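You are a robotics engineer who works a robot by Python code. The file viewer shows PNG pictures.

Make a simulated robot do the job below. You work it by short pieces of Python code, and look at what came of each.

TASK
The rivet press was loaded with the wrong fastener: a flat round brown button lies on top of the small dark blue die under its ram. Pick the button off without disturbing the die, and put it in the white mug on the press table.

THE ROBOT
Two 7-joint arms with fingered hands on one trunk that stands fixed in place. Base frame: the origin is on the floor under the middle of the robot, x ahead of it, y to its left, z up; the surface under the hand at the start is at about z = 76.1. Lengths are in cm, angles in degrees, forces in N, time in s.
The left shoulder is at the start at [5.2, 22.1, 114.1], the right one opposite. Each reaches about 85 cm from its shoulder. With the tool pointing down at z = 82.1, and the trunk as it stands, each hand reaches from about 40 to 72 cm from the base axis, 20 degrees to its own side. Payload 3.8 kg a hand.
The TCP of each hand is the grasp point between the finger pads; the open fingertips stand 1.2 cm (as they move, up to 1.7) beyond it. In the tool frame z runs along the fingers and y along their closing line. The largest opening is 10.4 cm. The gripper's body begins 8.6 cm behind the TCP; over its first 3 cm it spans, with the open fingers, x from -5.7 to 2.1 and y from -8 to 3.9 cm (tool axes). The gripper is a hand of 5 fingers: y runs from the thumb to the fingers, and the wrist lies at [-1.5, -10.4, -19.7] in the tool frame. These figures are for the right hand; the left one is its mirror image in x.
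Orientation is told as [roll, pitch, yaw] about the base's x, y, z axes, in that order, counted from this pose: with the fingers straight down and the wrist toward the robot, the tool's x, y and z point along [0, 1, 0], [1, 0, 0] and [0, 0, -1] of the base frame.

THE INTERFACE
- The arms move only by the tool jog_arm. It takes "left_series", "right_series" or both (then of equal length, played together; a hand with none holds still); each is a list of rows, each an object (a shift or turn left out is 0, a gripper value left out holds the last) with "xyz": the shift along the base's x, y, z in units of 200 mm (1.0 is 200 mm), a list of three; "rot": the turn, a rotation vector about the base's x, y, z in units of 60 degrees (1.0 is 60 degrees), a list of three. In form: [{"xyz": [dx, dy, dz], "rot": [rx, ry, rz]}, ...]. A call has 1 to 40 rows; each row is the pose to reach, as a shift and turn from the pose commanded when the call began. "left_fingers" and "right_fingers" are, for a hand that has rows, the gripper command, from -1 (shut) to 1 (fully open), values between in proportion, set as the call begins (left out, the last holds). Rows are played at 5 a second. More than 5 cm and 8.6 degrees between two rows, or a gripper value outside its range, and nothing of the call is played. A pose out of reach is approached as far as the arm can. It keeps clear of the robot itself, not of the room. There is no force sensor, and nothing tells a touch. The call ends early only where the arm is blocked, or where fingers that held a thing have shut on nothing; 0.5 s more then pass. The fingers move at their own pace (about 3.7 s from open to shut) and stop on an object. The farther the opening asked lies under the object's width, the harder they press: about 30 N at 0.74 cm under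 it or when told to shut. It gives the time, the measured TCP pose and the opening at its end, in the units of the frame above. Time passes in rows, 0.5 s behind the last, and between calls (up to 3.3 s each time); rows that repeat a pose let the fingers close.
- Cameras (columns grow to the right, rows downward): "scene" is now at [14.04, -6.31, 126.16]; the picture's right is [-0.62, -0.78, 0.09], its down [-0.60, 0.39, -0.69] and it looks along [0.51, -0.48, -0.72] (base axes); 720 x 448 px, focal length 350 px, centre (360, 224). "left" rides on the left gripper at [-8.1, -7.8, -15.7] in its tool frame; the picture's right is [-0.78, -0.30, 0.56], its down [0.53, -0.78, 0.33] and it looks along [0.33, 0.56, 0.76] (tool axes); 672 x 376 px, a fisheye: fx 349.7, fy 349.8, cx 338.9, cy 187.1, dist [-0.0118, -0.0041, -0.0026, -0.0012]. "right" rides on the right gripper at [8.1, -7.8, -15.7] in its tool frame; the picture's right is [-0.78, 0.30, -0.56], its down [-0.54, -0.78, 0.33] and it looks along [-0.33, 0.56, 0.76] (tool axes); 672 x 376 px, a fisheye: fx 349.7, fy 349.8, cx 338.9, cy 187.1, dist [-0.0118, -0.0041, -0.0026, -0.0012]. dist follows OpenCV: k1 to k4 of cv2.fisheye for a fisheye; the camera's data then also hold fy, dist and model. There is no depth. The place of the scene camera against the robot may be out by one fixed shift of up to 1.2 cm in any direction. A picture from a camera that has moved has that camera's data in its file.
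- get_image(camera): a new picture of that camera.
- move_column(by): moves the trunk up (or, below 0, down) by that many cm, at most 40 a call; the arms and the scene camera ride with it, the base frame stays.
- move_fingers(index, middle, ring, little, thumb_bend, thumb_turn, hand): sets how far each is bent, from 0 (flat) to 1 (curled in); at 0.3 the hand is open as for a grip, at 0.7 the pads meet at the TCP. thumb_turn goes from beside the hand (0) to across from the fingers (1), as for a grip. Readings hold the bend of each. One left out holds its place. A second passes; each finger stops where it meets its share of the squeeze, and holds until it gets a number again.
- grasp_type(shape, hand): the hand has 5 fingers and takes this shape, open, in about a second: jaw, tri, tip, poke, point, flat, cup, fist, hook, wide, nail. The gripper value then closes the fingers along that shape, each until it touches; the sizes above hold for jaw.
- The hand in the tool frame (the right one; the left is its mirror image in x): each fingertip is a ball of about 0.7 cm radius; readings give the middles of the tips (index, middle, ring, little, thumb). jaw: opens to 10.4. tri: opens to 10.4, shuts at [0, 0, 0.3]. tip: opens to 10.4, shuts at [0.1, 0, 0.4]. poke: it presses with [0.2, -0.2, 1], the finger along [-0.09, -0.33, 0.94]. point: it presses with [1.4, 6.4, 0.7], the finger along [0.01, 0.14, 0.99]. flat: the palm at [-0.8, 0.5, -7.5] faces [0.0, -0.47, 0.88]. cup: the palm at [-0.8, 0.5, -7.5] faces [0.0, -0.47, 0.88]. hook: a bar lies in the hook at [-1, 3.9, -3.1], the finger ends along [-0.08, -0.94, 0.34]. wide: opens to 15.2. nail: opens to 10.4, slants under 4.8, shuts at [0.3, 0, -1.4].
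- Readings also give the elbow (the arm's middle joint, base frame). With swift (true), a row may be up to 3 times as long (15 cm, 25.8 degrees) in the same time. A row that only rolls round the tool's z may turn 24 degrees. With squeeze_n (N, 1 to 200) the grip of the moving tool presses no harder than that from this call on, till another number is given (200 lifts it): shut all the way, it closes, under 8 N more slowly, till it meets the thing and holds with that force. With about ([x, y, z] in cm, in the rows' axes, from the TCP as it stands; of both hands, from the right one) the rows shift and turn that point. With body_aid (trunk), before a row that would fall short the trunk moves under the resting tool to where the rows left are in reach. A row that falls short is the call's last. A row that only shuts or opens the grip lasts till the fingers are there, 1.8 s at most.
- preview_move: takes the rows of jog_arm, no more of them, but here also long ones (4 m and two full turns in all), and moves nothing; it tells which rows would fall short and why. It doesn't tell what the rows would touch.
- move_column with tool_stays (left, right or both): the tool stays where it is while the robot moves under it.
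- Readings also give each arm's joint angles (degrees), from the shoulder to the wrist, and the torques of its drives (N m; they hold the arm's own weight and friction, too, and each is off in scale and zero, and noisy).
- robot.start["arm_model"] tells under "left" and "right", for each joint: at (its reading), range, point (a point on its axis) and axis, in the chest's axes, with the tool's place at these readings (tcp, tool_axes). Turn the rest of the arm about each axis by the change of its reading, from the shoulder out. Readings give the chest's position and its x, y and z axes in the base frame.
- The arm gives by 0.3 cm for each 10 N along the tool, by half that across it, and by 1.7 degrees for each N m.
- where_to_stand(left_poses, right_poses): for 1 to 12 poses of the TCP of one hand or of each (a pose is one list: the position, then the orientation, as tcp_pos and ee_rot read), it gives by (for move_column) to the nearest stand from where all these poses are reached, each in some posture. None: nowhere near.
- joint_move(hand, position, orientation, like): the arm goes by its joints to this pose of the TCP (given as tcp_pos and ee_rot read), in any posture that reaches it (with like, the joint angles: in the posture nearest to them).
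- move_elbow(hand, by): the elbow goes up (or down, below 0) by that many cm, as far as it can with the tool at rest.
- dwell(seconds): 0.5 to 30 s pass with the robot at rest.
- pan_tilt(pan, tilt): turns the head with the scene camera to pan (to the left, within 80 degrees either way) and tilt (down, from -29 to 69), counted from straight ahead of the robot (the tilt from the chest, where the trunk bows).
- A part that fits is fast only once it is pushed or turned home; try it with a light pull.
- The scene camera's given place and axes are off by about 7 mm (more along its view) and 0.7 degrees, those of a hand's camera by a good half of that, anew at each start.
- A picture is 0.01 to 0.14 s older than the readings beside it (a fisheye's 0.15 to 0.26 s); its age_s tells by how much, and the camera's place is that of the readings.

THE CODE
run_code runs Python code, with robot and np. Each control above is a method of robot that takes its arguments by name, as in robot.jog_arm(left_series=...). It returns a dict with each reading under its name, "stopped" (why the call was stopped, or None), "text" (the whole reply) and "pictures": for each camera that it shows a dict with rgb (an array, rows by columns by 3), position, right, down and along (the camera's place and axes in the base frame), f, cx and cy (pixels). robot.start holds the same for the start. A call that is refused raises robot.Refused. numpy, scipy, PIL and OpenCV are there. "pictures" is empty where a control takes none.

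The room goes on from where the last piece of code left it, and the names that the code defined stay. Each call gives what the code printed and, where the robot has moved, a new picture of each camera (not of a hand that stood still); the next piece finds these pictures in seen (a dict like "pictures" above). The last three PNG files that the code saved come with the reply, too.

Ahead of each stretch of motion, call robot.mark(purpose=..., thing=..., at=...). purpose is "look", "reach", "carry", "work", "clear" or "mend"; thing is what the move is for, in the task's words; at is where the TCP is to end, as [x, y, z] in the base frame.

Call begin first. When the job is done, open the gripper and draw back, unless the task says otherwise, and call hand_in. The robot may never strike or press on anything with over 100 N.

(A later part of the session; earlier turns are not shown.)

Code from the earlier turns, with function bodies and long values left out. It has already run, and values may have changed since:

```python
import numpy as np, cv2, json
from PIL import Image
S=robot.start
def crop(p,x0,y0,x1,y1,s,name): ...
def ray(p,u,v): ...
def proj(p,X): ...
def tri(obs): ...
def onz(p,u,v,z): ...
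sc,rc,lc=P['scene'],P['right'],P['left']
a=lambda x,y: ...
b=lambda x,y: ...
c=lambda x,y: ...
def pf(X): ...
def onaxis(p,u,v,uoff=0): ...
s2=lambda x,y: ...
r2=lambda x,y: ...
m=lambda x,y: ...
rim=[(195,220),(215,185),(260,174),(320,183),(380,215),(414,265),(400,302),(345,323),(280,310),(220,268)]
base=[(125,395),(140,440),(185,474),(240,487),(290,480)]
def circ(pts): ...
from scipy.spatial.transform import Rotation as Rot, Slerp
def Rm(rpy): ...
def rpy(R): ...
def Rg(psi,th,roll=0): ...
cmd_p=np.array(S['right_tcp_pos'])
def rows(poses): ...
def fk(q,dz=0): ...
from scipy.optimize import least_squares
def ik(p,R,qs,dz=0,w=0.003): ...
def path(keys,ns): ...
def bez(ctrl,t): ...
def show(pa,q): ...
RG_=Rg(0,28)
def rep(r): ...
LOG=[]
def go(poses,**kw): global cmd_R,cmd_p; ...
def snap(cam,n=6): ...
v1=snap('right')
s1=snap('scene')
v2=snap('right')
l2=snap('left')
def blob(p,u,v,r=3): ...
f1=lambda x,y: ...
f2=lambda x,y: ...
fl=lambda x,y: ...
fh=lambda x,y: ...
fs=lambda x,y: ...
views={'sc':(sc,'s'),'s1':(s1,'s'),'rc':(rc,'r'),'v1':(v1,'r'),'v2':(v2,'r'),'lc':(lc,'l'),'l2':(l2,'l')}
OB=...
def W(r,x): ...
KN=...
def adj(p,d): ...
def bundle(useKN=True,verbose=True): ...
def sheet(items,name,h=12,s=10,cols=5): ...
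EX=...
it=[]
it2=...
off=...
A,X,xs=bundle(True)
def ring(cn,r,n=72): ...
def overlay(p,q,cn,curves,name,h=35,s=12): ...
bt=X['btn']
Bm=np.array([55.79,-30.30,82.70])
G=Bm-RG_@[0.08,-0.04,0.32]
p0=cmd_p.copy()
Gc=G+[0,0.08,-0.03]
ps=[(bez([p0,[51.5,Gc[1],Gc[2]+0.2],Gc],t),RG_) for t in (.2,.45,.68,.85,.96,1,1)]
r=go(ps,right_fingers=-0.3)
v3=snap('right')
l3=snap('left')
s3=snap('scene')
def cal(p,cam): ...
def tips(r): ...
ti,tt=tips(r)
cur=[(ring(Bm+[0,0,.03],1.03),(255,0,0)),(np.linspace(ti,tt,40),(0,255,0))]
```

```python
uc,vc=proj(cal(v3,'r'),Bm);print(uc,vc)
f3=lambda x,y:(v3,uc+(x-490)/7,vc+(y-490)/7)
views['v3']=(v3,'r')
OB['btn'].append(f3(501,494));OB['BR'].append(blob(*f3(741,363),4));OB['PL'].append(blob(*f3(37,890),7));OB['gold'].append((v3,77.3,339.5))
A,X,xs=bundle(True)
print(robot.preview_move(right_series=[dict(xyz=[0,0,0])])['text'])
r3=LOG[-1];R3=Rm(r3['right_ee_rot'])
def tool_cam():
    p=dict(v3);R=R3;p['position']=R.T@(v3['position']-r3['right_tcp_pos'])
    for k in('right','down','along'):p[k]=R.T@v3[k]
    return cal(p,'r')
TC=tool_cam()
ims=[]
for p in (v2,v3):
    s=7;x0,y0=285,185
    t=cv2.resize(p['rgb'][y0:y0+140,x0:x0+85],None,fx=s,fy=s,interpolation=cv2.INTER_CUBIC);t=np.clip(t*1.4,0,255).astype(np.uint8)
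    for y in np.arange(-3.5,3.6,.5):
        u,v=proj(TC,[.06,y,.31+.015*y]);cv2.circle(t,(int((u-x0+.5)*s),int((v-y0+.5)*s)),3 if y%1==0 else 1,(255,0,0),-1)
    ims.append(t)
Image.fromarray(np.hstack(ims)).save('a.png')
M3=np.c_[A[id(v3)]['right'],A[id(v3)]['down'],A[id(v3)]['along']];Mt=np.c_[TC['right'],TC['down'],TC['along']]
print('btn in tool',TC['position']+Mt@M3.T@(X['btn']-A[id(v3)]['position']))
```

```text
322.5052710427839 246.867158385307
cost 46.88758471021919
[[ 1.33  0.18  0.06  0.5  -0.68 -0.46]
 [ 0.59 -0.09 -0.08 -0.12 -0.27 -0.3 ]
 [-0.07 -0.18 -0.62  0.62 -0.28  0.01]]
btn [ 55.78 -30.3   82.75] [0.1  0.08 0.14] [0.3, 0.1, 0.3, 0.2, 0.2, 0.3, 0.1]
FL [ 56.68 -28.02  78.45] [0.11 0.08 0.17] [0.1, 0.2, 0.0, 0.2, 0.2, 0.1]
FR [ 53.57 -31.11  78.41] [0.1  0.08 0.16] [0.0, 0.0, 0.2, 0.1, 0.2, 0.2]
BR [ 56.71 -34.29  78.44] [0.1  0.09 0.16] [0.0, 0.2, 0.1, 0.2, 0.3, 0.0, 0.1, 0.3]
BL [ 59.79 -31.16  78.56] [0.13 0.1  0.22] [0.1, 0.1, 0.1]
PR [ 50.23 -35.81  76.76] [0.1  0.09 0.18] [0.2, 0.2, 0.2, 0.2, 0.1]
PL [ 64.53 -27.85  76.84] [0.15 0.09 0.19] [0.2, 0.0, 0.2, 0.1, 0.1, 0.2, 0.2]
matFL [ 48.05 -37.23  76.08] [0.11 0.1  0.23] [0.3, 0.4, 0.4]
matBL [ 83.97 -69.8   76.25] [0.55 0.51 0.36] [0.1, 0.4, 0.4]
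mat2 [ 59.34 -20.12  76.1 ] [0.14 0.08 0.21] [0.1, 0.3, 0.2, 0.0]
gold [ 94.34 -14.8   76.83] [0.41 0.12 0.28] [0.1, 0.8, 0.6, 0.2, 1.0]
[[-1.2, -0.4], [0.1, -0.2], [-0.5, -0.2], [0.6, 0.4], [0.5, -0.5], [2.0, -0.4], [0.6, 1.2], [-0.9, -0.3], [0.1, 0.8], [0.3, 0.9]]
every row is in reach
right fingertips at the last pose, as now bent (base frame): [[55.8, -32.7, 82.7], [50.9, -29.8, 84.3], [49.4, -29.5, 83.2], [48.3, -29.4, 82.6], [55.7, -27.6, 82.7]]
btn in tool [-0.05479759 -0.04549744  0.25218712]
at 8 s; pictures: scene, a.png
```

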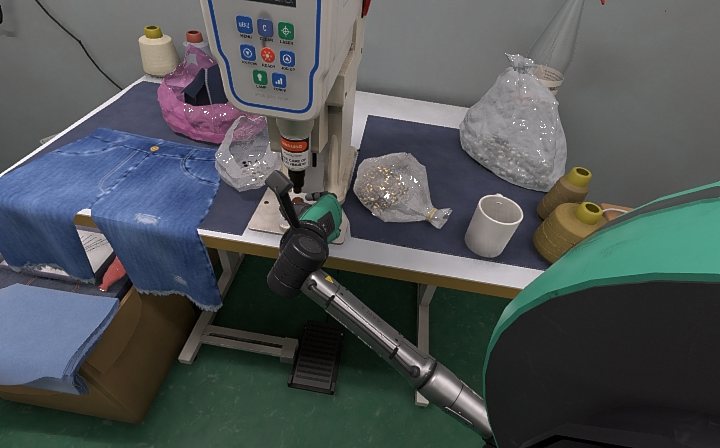

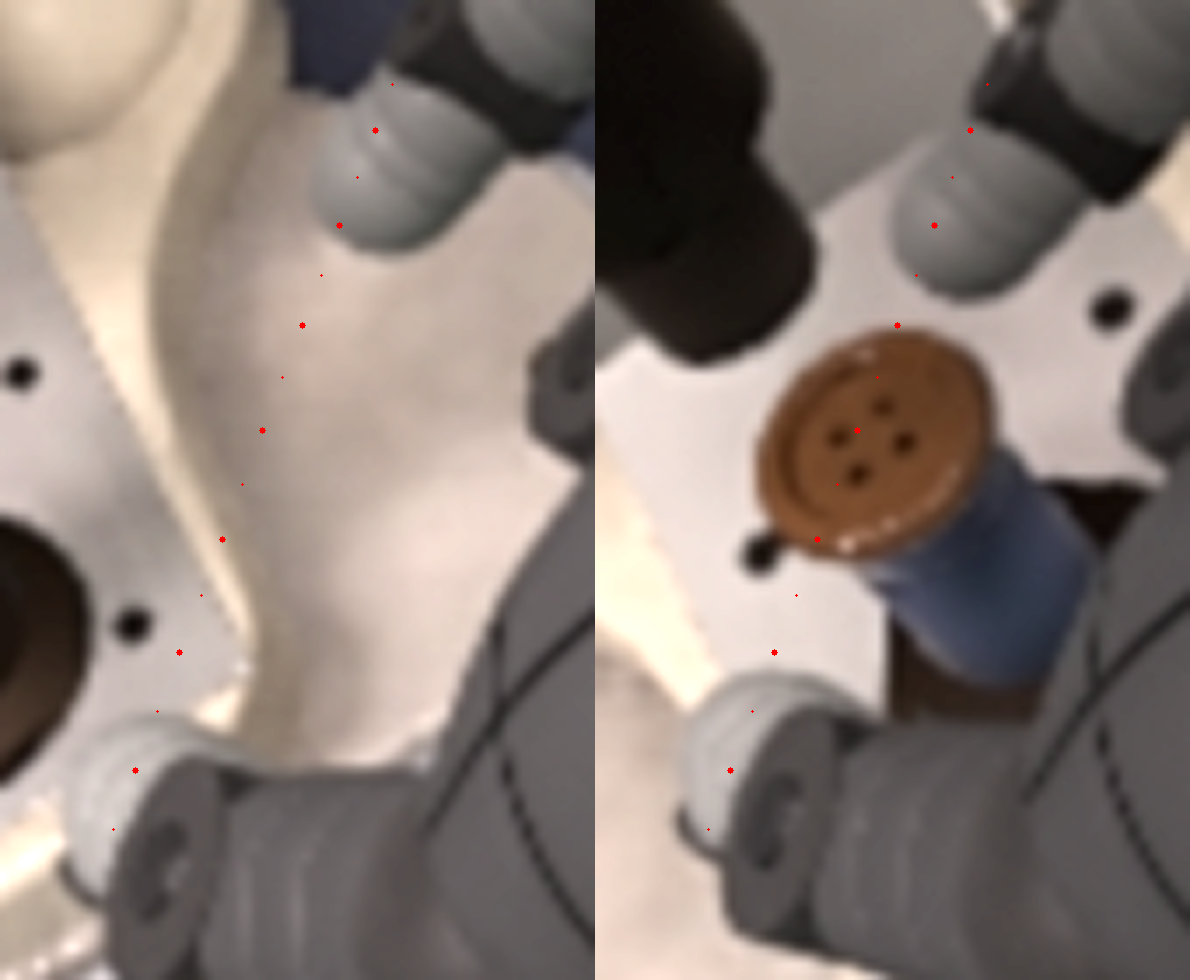

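```python
for p,r_ in ((rc,S),(v1,LOG[0]),(v2,LOG[1]),(v3,LOG[2])):
    R=Rm(r_['right_ee_rot']);print((R.T@(p['position']-r_['right_tcp_pos'])).round(2),(R.T@p['along']).round(4),(R.T@p['right']).round(4), list(r_['pictures']))
for r_ in LOG:
    if 'right' in r_['pictures']:
        p=r_['pictures']['right'];R=Rm(r_['right_ee_rot']);print('own',p['position'],(R.T@(p['position']-r_['right_tcp_pos'])).round(2),(R.T@p['along']).round(4),(R.T@p['right']).round(4))
print(v1['position'],v2['position'],v3['position'],seen.get('right',{}).get('position'))
v4=snap('right');print(v4['position'],v4['along'],v3['along'])
print(xs[18:18+6*len(views)].reshape(-1,6).round(2))
crop(v4,285,185,370,325,7,'a.png')
```

```text
[  8.2   -7.81 -15.7 ] [-0.3325  0.5562  0.7616] [-0.7763  0.297  -0.556 ] ['scene', 'right', 'left']
[  8.24  -7.74 -15.59] [-0.3363  0.5555  0.7605] [-0.7744  0.2965 -0.5589] []
[  8.21  -7.94 -15.73] [-0.3359  0.5534  0.7622] [-0.7763  0.2957 -0.5567] []
[  7.83  -8.   -15.55] [-0.3333  0.5563  0.7612] [-0.7759  0.2969 -0.5568] []
[ 35.01 -32.2  104.9 ] [ 37.56 -22.13  99.31] [ 45.52 -22.36  97.11] [ 45.52 -22.36  97.11]
[ 45.52 -22.36  97.11] [ 0.5135 -0.5549 -0.6545] [ 0.5135 -0.5549 -0.6545]
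[[-0.    0.    0.    0.01 -0.01 -0.  ]
 [ 0.01 -0.   -0.    0.   -0.   -0.01]
 [ 0.    0.01  0.    0.02  0.02  0.08]
 [ 0.02  0.03 -0.02 -0.18 -0.02 -0.18]
 [ 0.02 -0.02  0.03  0.07  0.04 -0.19]
 [ 0.01 -0.   -0.    0.01  0.02 -0.  ]
 [-0.01 -0.   -0.    0.02 -0.04  0.  ]
 [-0.03 -0.01 -0.01  0.09 -0.06  0.27]]
at 8 s; pictures: a.png
```

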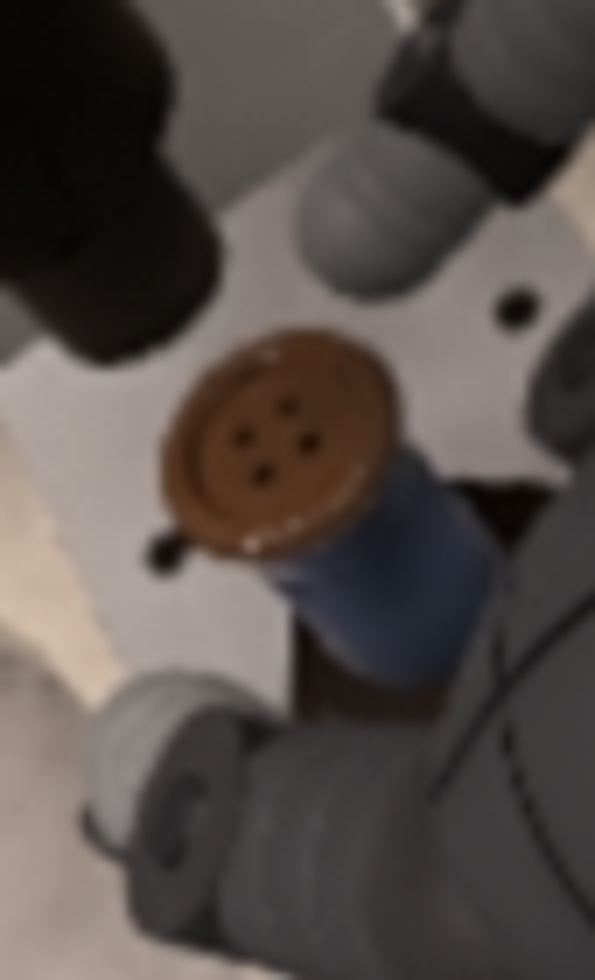

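```python
Rs=Rm(S['right_ee_rot']);Mn=Rs.T@np.c_[rc['right'],rc['down'],rc['along']];tn=np.array([8.12,-7.8,-15.7])
ul,vl=proj(cal(l3,'l'),Bm);us,vs=proj(cal(s3,'s'),Bm)
# overlay centres were computed with the earlier fit: take the button itself as the reference in those two crops
bl=OB['btn'][5][1:];bs=OB['btn'][0][1:]
print('left cam moved?',l2['position'],l3['position'],blob(l2,*OB['BL'][2][1:],2)[1:],blob(l3,*OB['BL'][2][1:],2)[1:])
FT=[('rc',S['right_fingertips'][k],KN[6+i][1],1.8) for i,k in enumerate((0,1,2,4))]
i1,t1=[0.07,2.82,0.36],[0.05,-3.03,0.26];i3,t3=[0.07,2.40,0.36],[0.05,-2.64,0.27]
FT+=[('v2',i1,KN[0][1],1.5),('v2',t1,KN[1][1],2),('v2',i1,KN[2][1],.7),('v2',t1,KN[3][1],.7),('v1',i1,KN[4][1],.7),('v1',t1,KN[5][1],1.5),
('v3',i3,f3(598,280),1.5),('v3',t3,f3(402,818),2),
('v3',i3,(l2,bl[0]+(545-418)/12,bl[1]+(335-418)/12),.7),('v3',t3,(l2,bl[0]+(265-418)/12,bl[1]+(540-418)/12),.7),('v3',i3,(sc,bs[0]+(553-420)/12,bs[1]+(376-417)/12),.7)]
def bundle2(sp=.1,sr=.15):
    names=list(OB);vn=list(views);cams='srl'
    x0=np.r_[np.zeros(18+6*len(vn)),np.concatenate([X[n] for n in names])]
    def unpack(x):
        Aa={};T={}
        for i,k in enumerate(vn):
            p,cm=views[k];q=adj(p,x[18+6*i:][:6])
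            if cm=='r':
                R=np.c_[q['right'],q['down'],q['along']]@Mn.T;T[k]=(q['position']-R@tn,R)
            Aa[id(p)]=adj(q,x[6*cams.index(cm):][:6])
        return Aa,T,dict(zip(names,x[18+6*len(vn):].reshape(-1,3)))
    def f(x):
        Aa,T,Xx=unpack(x);res=[]
        for n in names:
            for p,u,v in OB[n]: res+=list((proj(Aa[id(p)],Xx[n])-[u,v])/0.35)
        for k,xt,(p,u,v),s in FT: res+=list((proj(Aa[id(p)],T[k][0]+T[k][1]@xt)-[u,v])/s)
        res+=list(x[:6]/[.8,.8,1,.6,.6,.6])+list(x[6:12]/[.3,.3,.4,.35,.35,.35])+list(x[12:18]/[.3,.3,.4,.35,.35,.35])
        res+=list((x[18:18+6*len(vn)].reshape(-1,6)/[sp,sp,sp,sr,sr,sr]).ravel())
        res+=[(Xx['PL'][2]-Xx['PR'][2])/.03]+[(Xx[n][2]-Xx['FL'][2])/.03 for n in('FR','BR','BL')]+[(Xx[n][2]-76.15)/.15 for n in('matFL','matBL','mat2')]
        return np.array(res)
    s=least_squares(f,x0);Aa,T,Xx=unpack(s.x);print('cost',s.cost,s.x[:18].reshape(3,6).round(2))
    def g(x): _,T,Xx=unpack(x);return T['v3'][0]+T['v3'][1]@[0.06,-0.06,0.32]-Xx['btn']
    J=np.array([(g(s.x+1e-4*e)-g(s.x))/1e-4 for e in np.eye(len(s.x))]).T
    print('btn',Xx['btn'].round(2),'tcp',{k:v[0].round(2) for k,v in T.items()});print('pinch - btn (world)',g(s.x).round(2),'+-',np.sqrt(np.diag(J@np.linalg.inv(s.jac.T@s.jac)@J.T)).round(2))
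    print([(proj(Aa[id(p)],T[k][0]+T[k][1]@xt)-[u,v]).round(1).tolist() for k,xt,(p,u,v),_ in FT])
    return Aa,T,Xx,s.x
A,T,X,xs=bundle2()
```

```text
left cam moved? [ 38.93  -8.24 131.2 ] [ 38.93  -8.23 131.2 ] (np.float64(595.0842481490939), np.float64(122.36218194196242)) (np.float64(594.6660180572852), np.float64(122.25848381070983))
cost 31.40210492259393 [[ 1.23  0.15  0.15  0.46 -0.64 -0.48]
 [ 0.49 -0.08 -0.11 -0.2  -0.18 -0.29]
 [-0.07 -0.16 -0.52  0.56 -0.24  0.02]]
btn [ 55.74 -30.21  82.79] tcp {'rc': array([ 41.14, -44.12, 115.7 ]), 'v1': array([ 44.27, -39.59,  89.68]), 'v2': array([ 47.55, -29.99,  84.64]), 'v3': array([ 55.5 , -30.12,  82.59])}
pinch - btn (world) [ 0.07  0.15 -0.3 ] +- [0.07 0.06 0.11]
[[0.6, 0.1], [-0.9, -1.4], [0.2, -0.2], [0.3, -0.3], [-0.3, 0.9], [0.8, 0.9], [-0.7, 0.2], [0.5, 0.5], [0.7, -0.3], [2.1, -0.4], [-0.5, -0.3], [-0.3, 0.1], [-0.9, -0.7], [0.3, -0.0], [-0.3, 0.4]]
at 8 s; pictures: none, as the robot has not moved
```

```python
pn=cmd_p+[-0.05,-0.16,0.2]
r=go([(pn,RG_)]*2,right_fingers=-0.44,squeeze_n=5)
v5=snap('right');l5=snap('left')
def tcp_of(p):
    R=np.c_[p['right'],p['down'],p['along']]@Mn.T;return p['position']-R@tn,R
print(tcp_of(v5)[0],cmd_p)
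TC=dict(v3);TC['position']=tn;TC['right'],TC['down'],TC['along']=Mn.T;TC=cal(TC,'r')
def grip_view(p,name,R=RG_):
    s=8;x0,y0=270,190
    t=cv2.resize(p['rgb'][y0:y0+125,x0:x0+115],None,fx=s,fy=s,interpolation=cv2.INTER_CUBIC);t=np.clip(t*1.4,0,255).astype(np.uint8)
    pts=[(np.array([.06,y,.32+.015*y]),3 if y%1==0 else 1) for y in np.arange(-3,3.1,.5)]+[(np.array([.06,-.06,.32])+R.T@x,1) for x in ring([0,0,0],1.03)]
    for x,w in pts:
        u,v=proj(TC,x);cv2.circle(t,(int((u-x0+.5)*s),int((v-y0+.5)*s)),w,(0,255,0),-1)
    Image.fromarray(t).save(name)
grip_view(v5,'a.png');crop(l5,575,100,645,170,10,'b.png')
```

```text
stopped None
time 9.1
right_tcp_pos [55.31, -30.31, 82.97]
right_ee_rot [61.9, 0.2, -90.1]
right_width 2.92
right_bend [0.59, 0.93, 0.95, 0.96, 0.58, 1.0]
right_fingertips [[0.09, 2.09, 0.42], [-0.87, -0.39, -4.8], [-2.45, -0.69, -5.5], [-3.62, -0.8, -6.2], [-0.03, -2.18, 0.32]]
right_joint angles [4.8, 16.2, -13.4, 112.2, -43.5, -68.5, 136.0]
right_elbow [6.26, -29.67, 85.84]
chest position [1.31, -0.03, 114.68]
[ 55.29427807 -30.37610666  82.93580417] [ 55.41989905 -30.42        82.94959509]
at 9 s; pictures: scene, right, a.png, b.png
```

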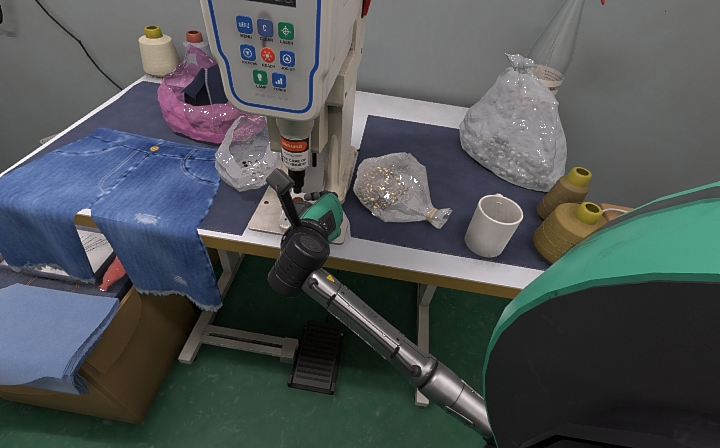

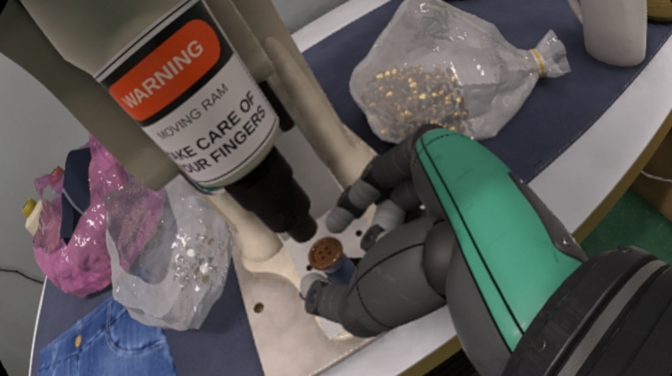

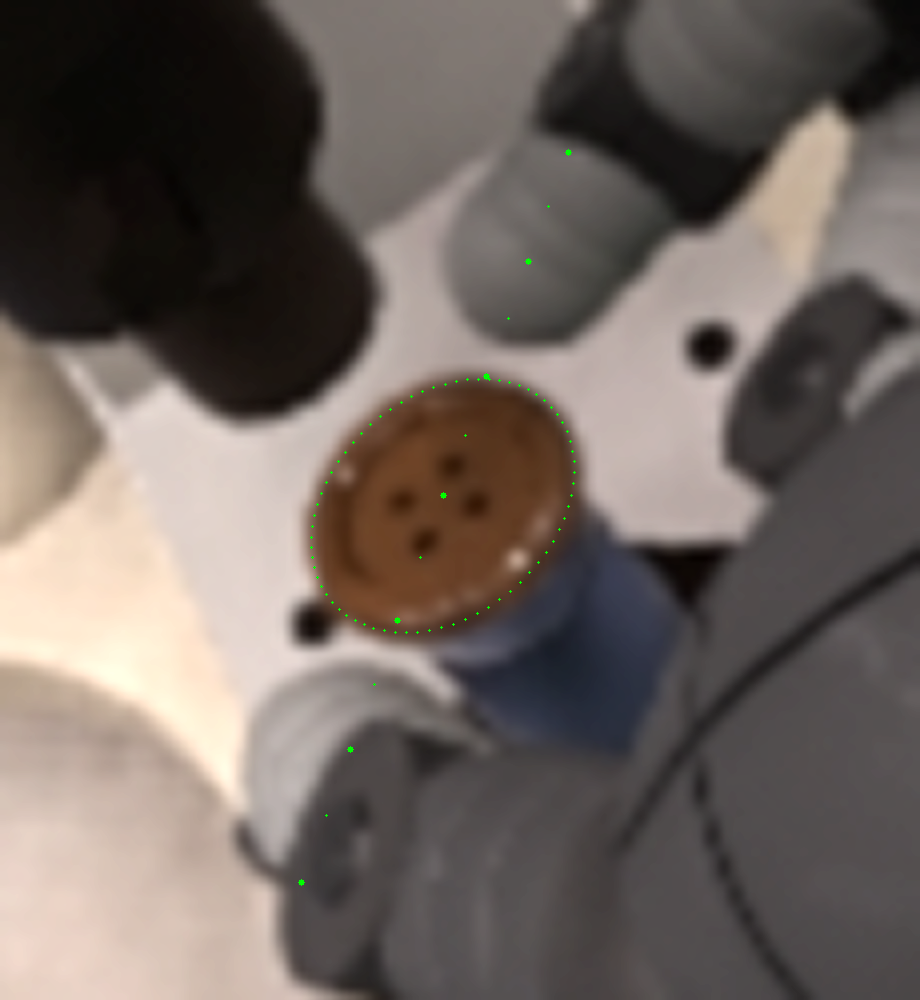

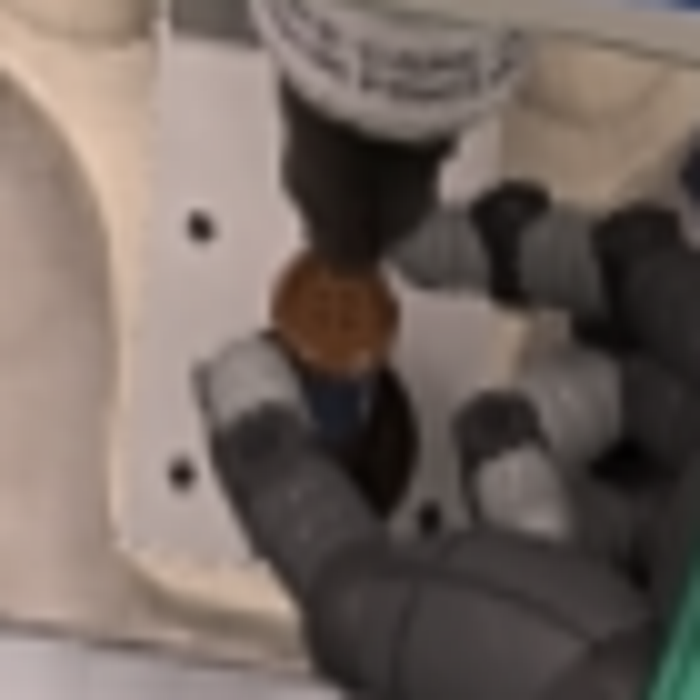

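```python
r=go([(cmd_p,RG_)]*3,right_fingers=-1,squeeze_n=5)
v6=snap('right');l6=snap('left');print(tcp_of(v6)[0])
grip_view(v6,'a.png');crop(l6,575,100,645,170,10,'b.png')
```

```text
stopped None
time 10.7
right_tcp_pos [55.31, -30.3, 82.96]
right_ee_rot [61.9, 0.2, -90.1]
right_width 1.9
right_bend [0.63, 0.98, 1.0, 1.0, 0.62, 1.0]
right_fingertips [[0.01, 1.49, 0.42], [-0.89, -0.35, -5.37], [-2.46, -0.75, -6.17], [-3.57, -0.72, -6.83], [0.01, -1.7, 0.33]]
right_joint angles [4.8, 16.2, -13.4, 112.2, -43.5, -68.5, 136.0]
right_elbow [6.26, -29.67, 85.84]
chest position [1.31, -0.03, 114.68]
[ 55.29581427 -30.37350225  82.93462041]
at 11 s; pictures: scene, right, a.png, b.png
```

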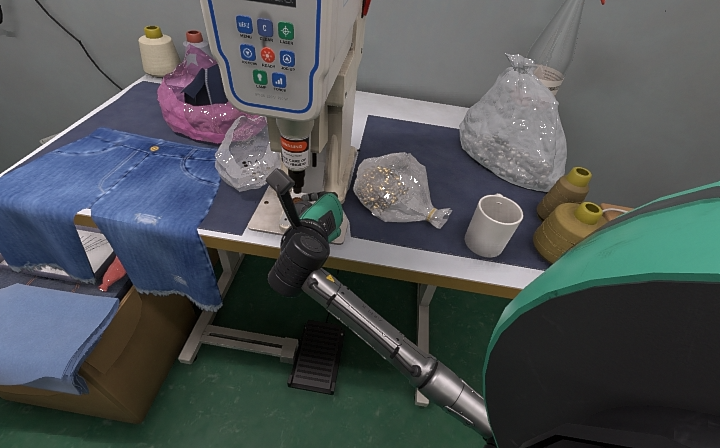

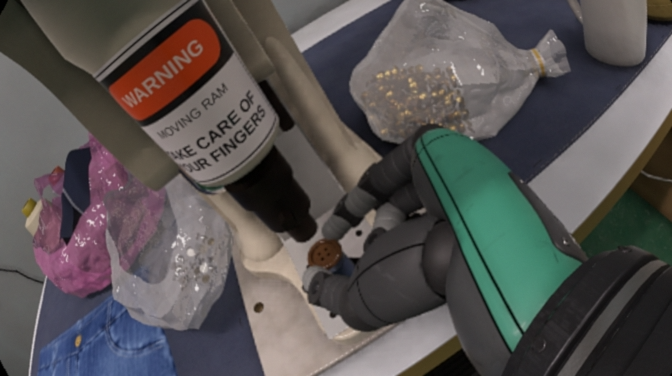

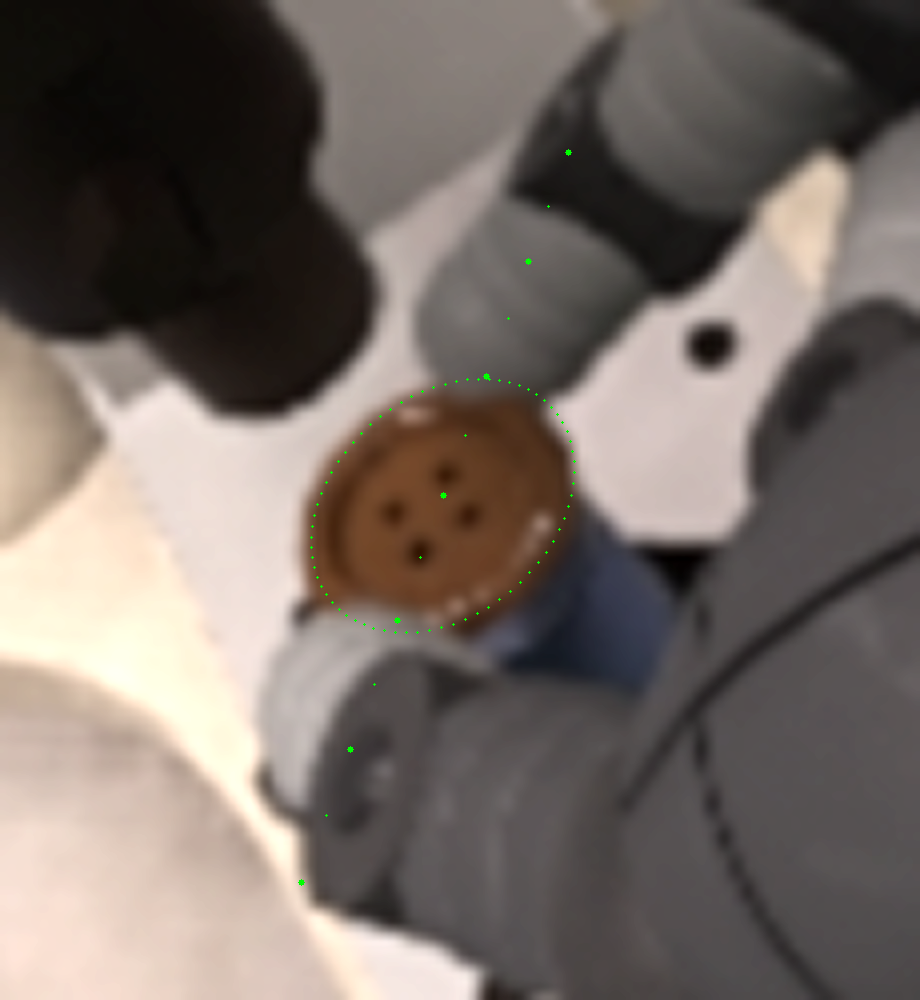

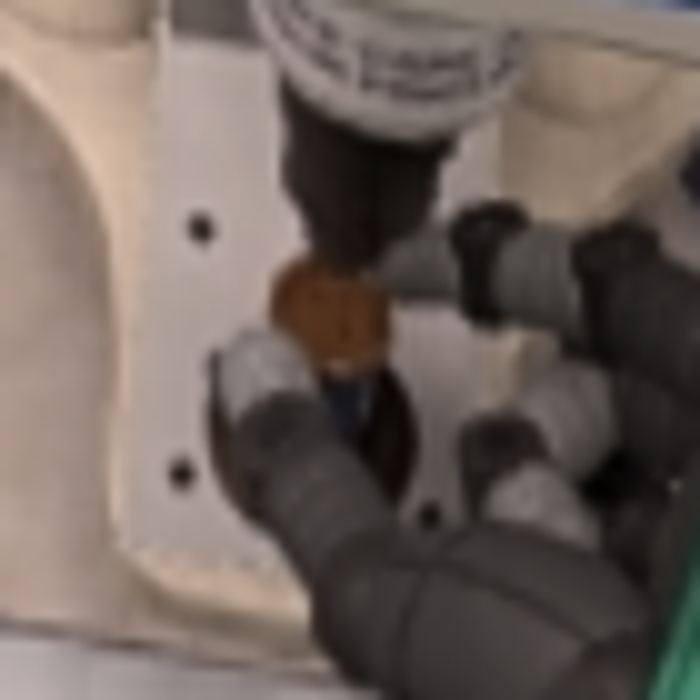

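```python
As=A[id(s1)]
print('base',circ([onz(As,*m(*q)[1:],76.4) for q in base]))
for z in (85,85.5,86): print(z,circ([onz(As,*m(*q)[1:],z) for q in rim]))
MC=np.r_[circ([onz(As,*m(*q)[1:],85.6) for q in rim])[0],85.6]
cur=[(ring(MC,3.9),(255,0,0)),(ring([*MC[:2],76.3],3.8),(0,255,0))]
overlay(v1,A[id(v1)],MC,cur,'a.png',h=60,s=7);overlay(v2,A[id(v2)],MC-[0,0,4],cur,'b.png',h=70,s=6);overlay(rc,A[id(rc)],MC-[0,0,4],cur,'c.png',h=60,s=7)
Al=cal(l6,'l');t6,R6=tcp_of(v6)
def inplane(p,u,v,x=0.1):
    o,d=ray(p,u,v);o=R6.T@(o-t6);d=R6.T@d;return (o+d*(x-o[0])/d[0]).round(1)
for n,(x,y) in dict(btn=(332,312),idxtip=(410,268),idxDIPout=(490,203),idxPIPout=(630,218),thumbnail=(212,370),thumbIPout=(222,440),thumbMCPout=(320,640),midDIP=(480,420)).items(): print(n,inplane(Al,575+x/10-.5,100+y/10-.5))
```

```text
base (array([ 32.19, -58.02]), np.float64(3.67))
85 (array([ 32.56, -58.91]), np.float64(3.94))
85.5 (array([ 32.32, -58.28]), np.float64(3.9))
86 (array([ 32.09, -57.65]), np.float64(3.85))
btn [ 0.1 -0.3  0.4]
idxtip [0.1 1.2 0.1]
idxDIPout [0.1 3.1 0.2]
idxPIPout [ 0.1  4.3 -2. ]
thumbnail [ 0.1 -2.5  1.1]
thumbIPout [ 0.1 -3.3 -0.3]
thumbMCPout [ 0.1 -4.8 -4.7]
midDIP [ 0.1 -0.3 -3.2]
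at 11 s; pictures: a.png, b.png, c.png
```

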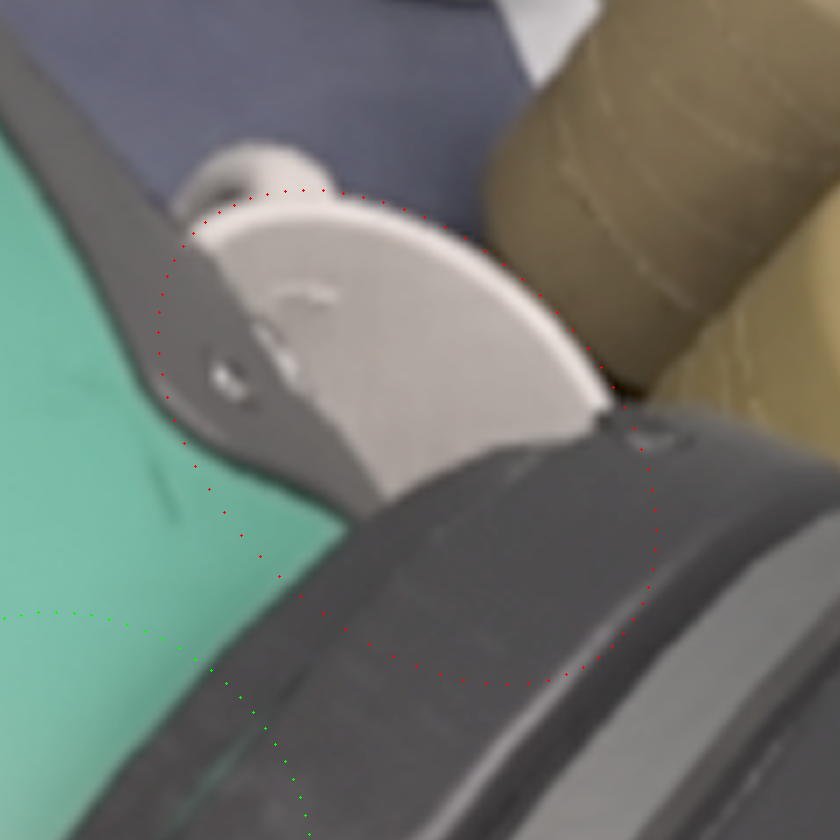

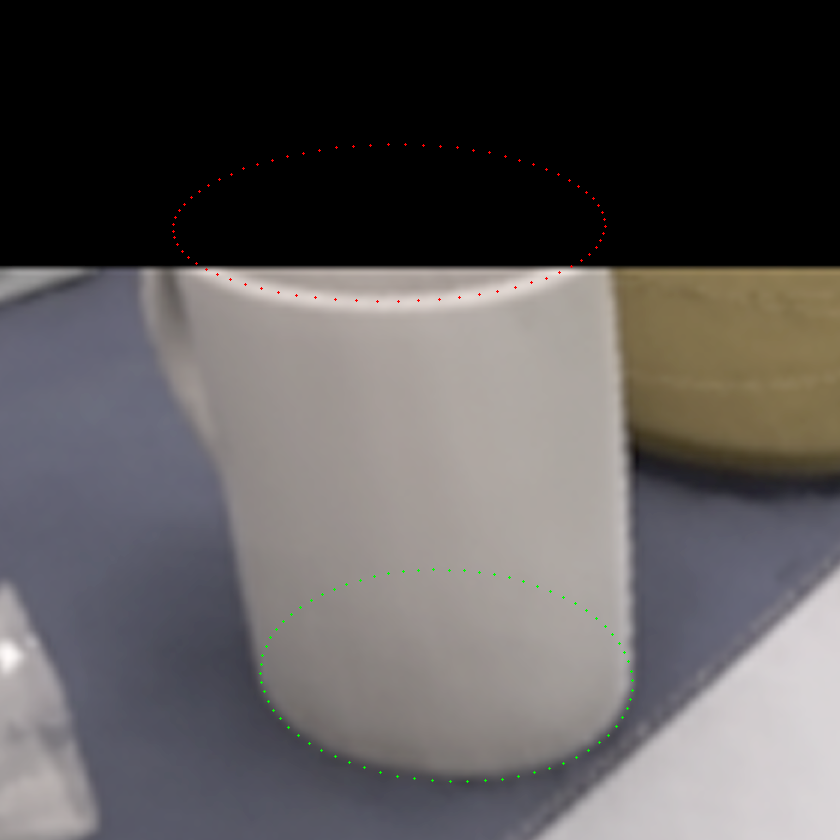

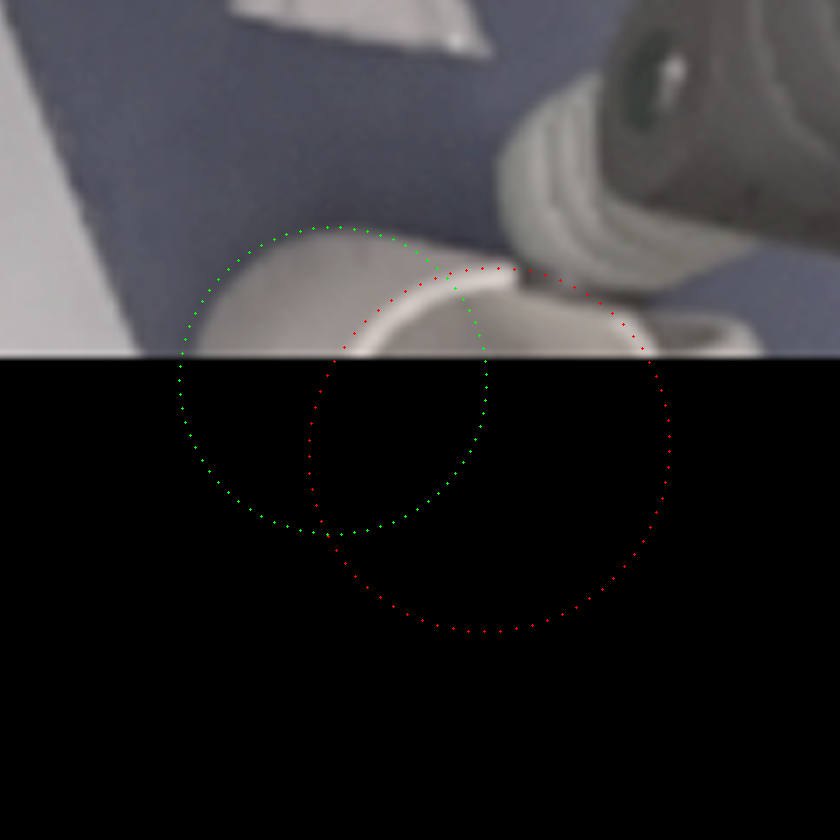

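```python
g=cmd_p.copy()
out=[(g+d,RG_) for d in ([0,0,.3],[0,0,.7],[-.6,0,.8],[-2,-.1,.8],[-4,-.5,.9],[-6,-1.5,1.2])]
RM=Rg(-5,80);top=np.array([32.25,-58.2,89.0]);rel=np.array([32.25,-58.2,86.3])
sl=Slerp([0,1],Rot.from_matrix([RG_,RM]));n=14
ease=lambda t:0.5*t+0.5*(3*t*t-2*t**3)
car=[(bez([out[-1][0],[44,-37,86],[38,-58,95],top],ease(i/n)),sl(ease(i/n)).as_matrix()) for i in range(1,n+1)]
show(out+car+[(rel,RM)],np.array(r['right_joint angles']))
tx=robot.preview_move(right_series=rows(out+car+[(rel,RM)]))['text'];print(tx)
robot.mark(purpose='carry',thing='brown button to the white mug',at=rel.tolist())
r=go(out)
v7=snap('right');l7=snap('left')
crop(v7,230,190,390,330,6,'a.png');crop(l7,580,100,672,192,9,'b.png')
```

```text
[ 55. -30.  83.] [  5.  16. -13. 113. -43. -69. 136.] 0.0 elb [  6. -30.  86.] wr [ 37. -20.  91.] cam [-12.  -2.  98.] idx [ 5. -4. 84.]
[ 55. -30.  84.] [  5.  16. -13. 113. -43. -69. 135.] 0.0 elb [  6. -30.  86.] wr [ 37. -20.  92.] cam [-12.  -2.  98.] idx [ 5. -4. 85.]
[ 55. -30.  84.] [  4.  17. -13. 114. -43. -69. 135.] 0.0 elb [  6. -30.  86.] wr [ 37. -20.  92.] cam [-13.  -3.  98.] idx [ 4. -5. 85.]
[ 53. -31.  84.] [  1.  17. -13. 117. -43. -70. 135.] 0.0 elb [  4. -30.  86.] wr [ 35. -20.  92.] cam [-14.  -4.  98.] idx [ 3. -6. 85.]
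[ 51. -31.  84.] [ -3.  18. -12. 121. -44. -70. 136.] 0.0 elb [  3. -31.  86.] wr [ 33. -20.  92.] cam [-15.  -5.  98.] idx [ 2. -8. 85.]
[ 49. -32.  84.] [ -8.  20. -10. 125. -43. -69. 136.] 0.0 elb [  0. -32.  87.] wr [ 31. -21.  92.] cam [-16.  -7.  99.] idx [  2. -10.  85.]
[ 49. -33.  84.] [ -8.  21.  -8. 127. -40. -71. 133.] 0.0 elb [  0. -32.  87.] wr [ 31. -22.  93.] cam [-15.  -8.  99.] idx [  2. -11.  85.]
[ 48. -34.  85.] [ -9.  22.  -6. 129. -35. -74. 129.] 0.0 elb [ -0. -33.  87.] wr [ 31. -23.  94.] cam [-14.  -9. 100.] idx [  2. -12.  86.]
[ 47. -36.  86.] [-10.  24.  -2. 132. -30. -77. 125.] 0.0 elb [ -1. -34.  88.] wr [ 30. -25.  96.] cam [-13. -10. 101.] idx [  2. -14.  86.]
[ 45. -38.  86.] [-11.  26.   3. 135. -23. -80. 120.] 0.0 elb [ -1. -35.  88.] wr [ 30. -27.  98.] cam [-12. -12. 103.] idx [  3. -17.  87.]
[ 44. -41.  87.] [-12.  28.  10. 136. -15. -84. 114.] 0.0 elb [ -1. -36.  89.] wr [ 29. -30. 100.] cam [-10. -14. 104.] idx [  4. -20.  88.]
[ 42. -44.  89.] [-13.  30.  18. 137.  -7. -87. 108.] 0.0 elb [ -1. -37.  90.] wr [ 29. -33. 103.] cam [ -8. -16. 106.] idx [  5. -23.  89.]
[ 41. -47.  90.] [-13.  32.  25. 136.   1. -91. 102.] 0.0 elb [ -1. -39.  91.] wr [ 29. -36. 105.] cam [ -6. -19. 107.] idx [  6. -26.  90.]
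[ 39. -50.  90.] [-13.  34.  31. 134.   7. -94.  96.] 0.0 elb [ -1. -40.  91.] wr [ 28. -39. 106.] cam [ -3. -21. 108.] idx [  7. -30.  91.]
[ 38. -53.  91.] [-13.  36.  36. 132.  11. -97.  91.] 0.0 elb [ -1. -41.  92.] wr [ 28. -42. 108.] cam [ -1. -23. 109.] idx [  8. -33.  91.]
[ 36. -55.  91.] [-13.  38.  40. 129.  14. -99.  87.] 0.0 elb [ -1. -42.  93.] wr [ 28. -44. 109.] cam [  0. -25. 109.] idx [  9. -35.  91.]
[ 35. -57.  91.] [ -14.   40.   42.  127.   16. -101.   84.] 0.0 elb [ -1. -42.  94.] wr [ 28. -46. 109.] cam [  1. -26. 108.] idx [  9. -37.  91.]
[ 34. -58.  90.] [ -14.   41.   43.  125.   16. -103.   82.] 0.0 elb [ -1. -43.  94.] wr [ 28. -47. 109.] cam [  2. -27. 108.] idx [  9. -39.  91.]
[ 33. -58.  90.] [ -15.   41.   43.  124.   16. -104.   81.] 0.0 elb [ -1. -43.  94.] wr [ 28. -47. 109.] cam [  2. -27. 107.] idx [  9. -40.  90.]
[ 32. -58.  89.] [ -16.   41.   43.  124.   16. -105.   80.] 0.0 elb [ -1. -43.  94.] wr [ 28. -47. 108.] cam [  2. -27. 106.] idx [  8. -41.  89.]
[ 32. -58.  86.] [ -18.   39.   41.  122.   14. -101.   81.] 0.0 elb [ -2. -42.  94.] wr [ 28. -47. 105.] cam [  2. -27. 103.] idx [  8. -41.  86.]
every row is in reach
right fingertips at the last pose, as now bent (base frame): [[32.2, -59.7, 86.0], [30.5, -57.6, 91.6], [28.8, -57.2, 92.1], [27.6, -57.1, 92.5], [32.4, -56.5, 86.1]]
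stopped None
time 12.4
right_tcp_pos [49.39, -31.74, 84.24]
right_ee_rot [61.9, 0.2, -90.0]
right_width 1.9
right_bend [0.63, 1.0, 1.0, 1.0, 0.62, 1.0]
right_fingertips [[0.01, 1.49, 0.42], [-0.79, -0.27, -5.68], [-2.51, -0.56, -6.3], [-3.56, -0.61, -6.86], [0.01, -1.7, 0.33]]
right_joint angles [-7.5, 19.7, -9.9, 124.9, -42.7, -69.4, 136.1]
right_elbow [0.29, -31.65, 86.78]
chest position [1.3, -0.04, 114.7]
at 12 s; pictures: scene, right, a.png, b.png
```

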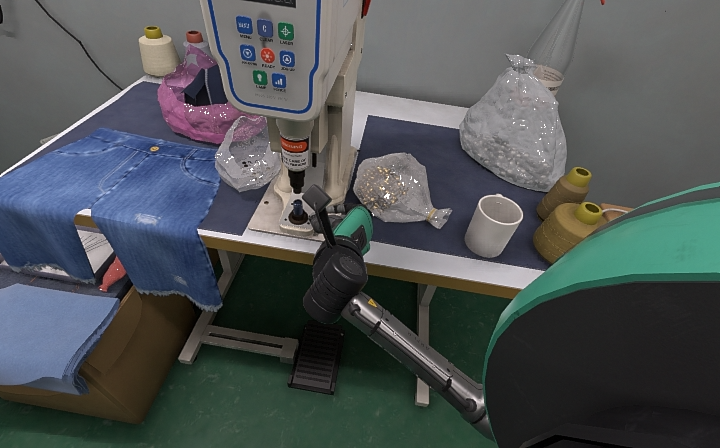

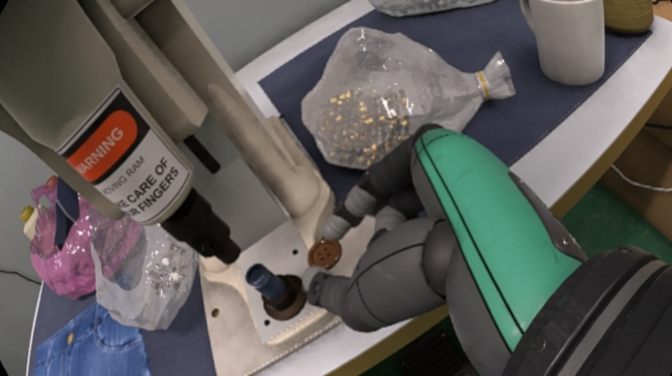

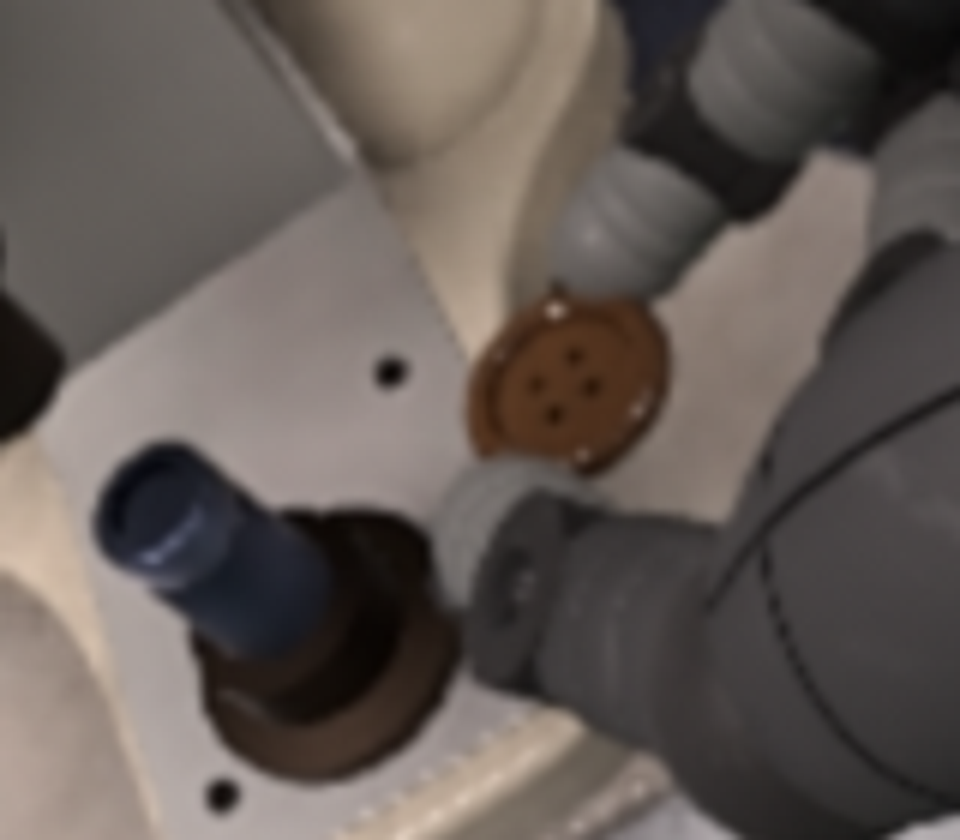

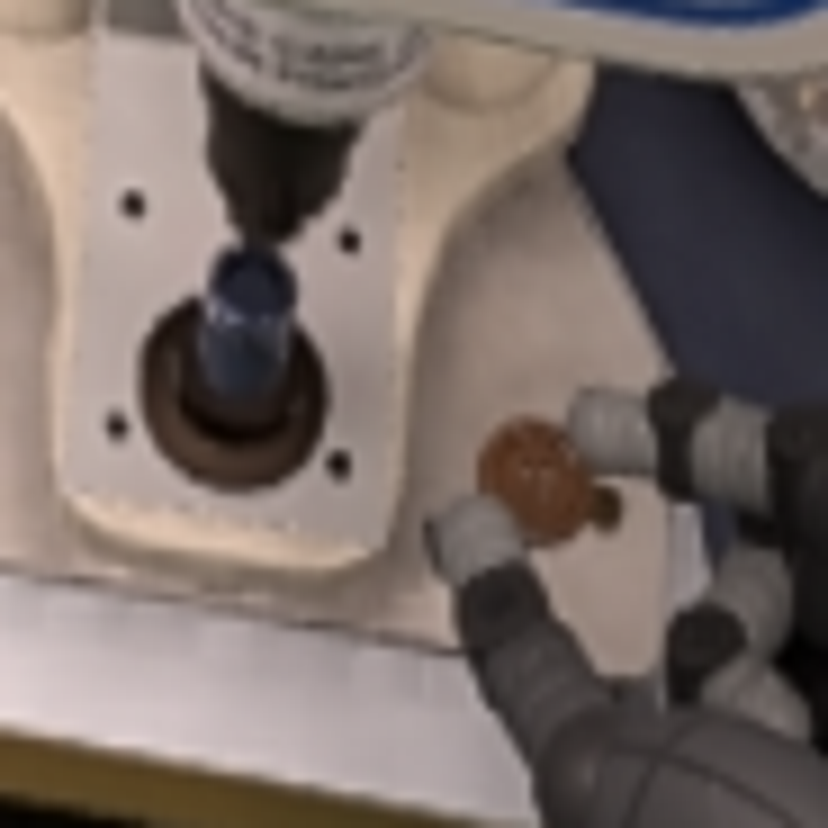

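```python
r=go(car)
v8=snap('right');s8=snap('scene');print(tcp_of(v8)[0])
cur=[(ring(MC,3.8),(255,0,0)),(np.linspace(MC,MC+[0,0,3],12),(0,255,0))]
overlay(v8,cal(v8,'r'),MC,cur,'a.png',h=90,s=5);overlay(s8,cal(s8,'s'),MC,cur,'b.png',h=60,s=7)
```

```text
stopped None
time 15.7
right_tcp_pos [32.12, -58.26, 89.09]
right_ee_rot [9.9, -0.1, -95.0]
right_width 1.83
right_bend [0.64, 1.0, 1.0, 1.0, 0.63, 1.0]
right_fingertips [[0.01, 1.49, 0.42], [-0.79, -0.27, -5.68], [-2.51, -0.48, -6.46], [-3.56, -0.61, -6.86], [0.01, -1.7, 0.33]]
right_joint angles [-16.8, 41.3, 43.3, 123.9, 16.3, -104.4, 80.0]
right_elbow [-1.58, -42.99, 94.51]
chest position [1.3, -0.05, 114.69]
[ 32.05968337 -58.06696883  88.99232257]
at 16 s; pictures: scene, right, a.png, b.png
```

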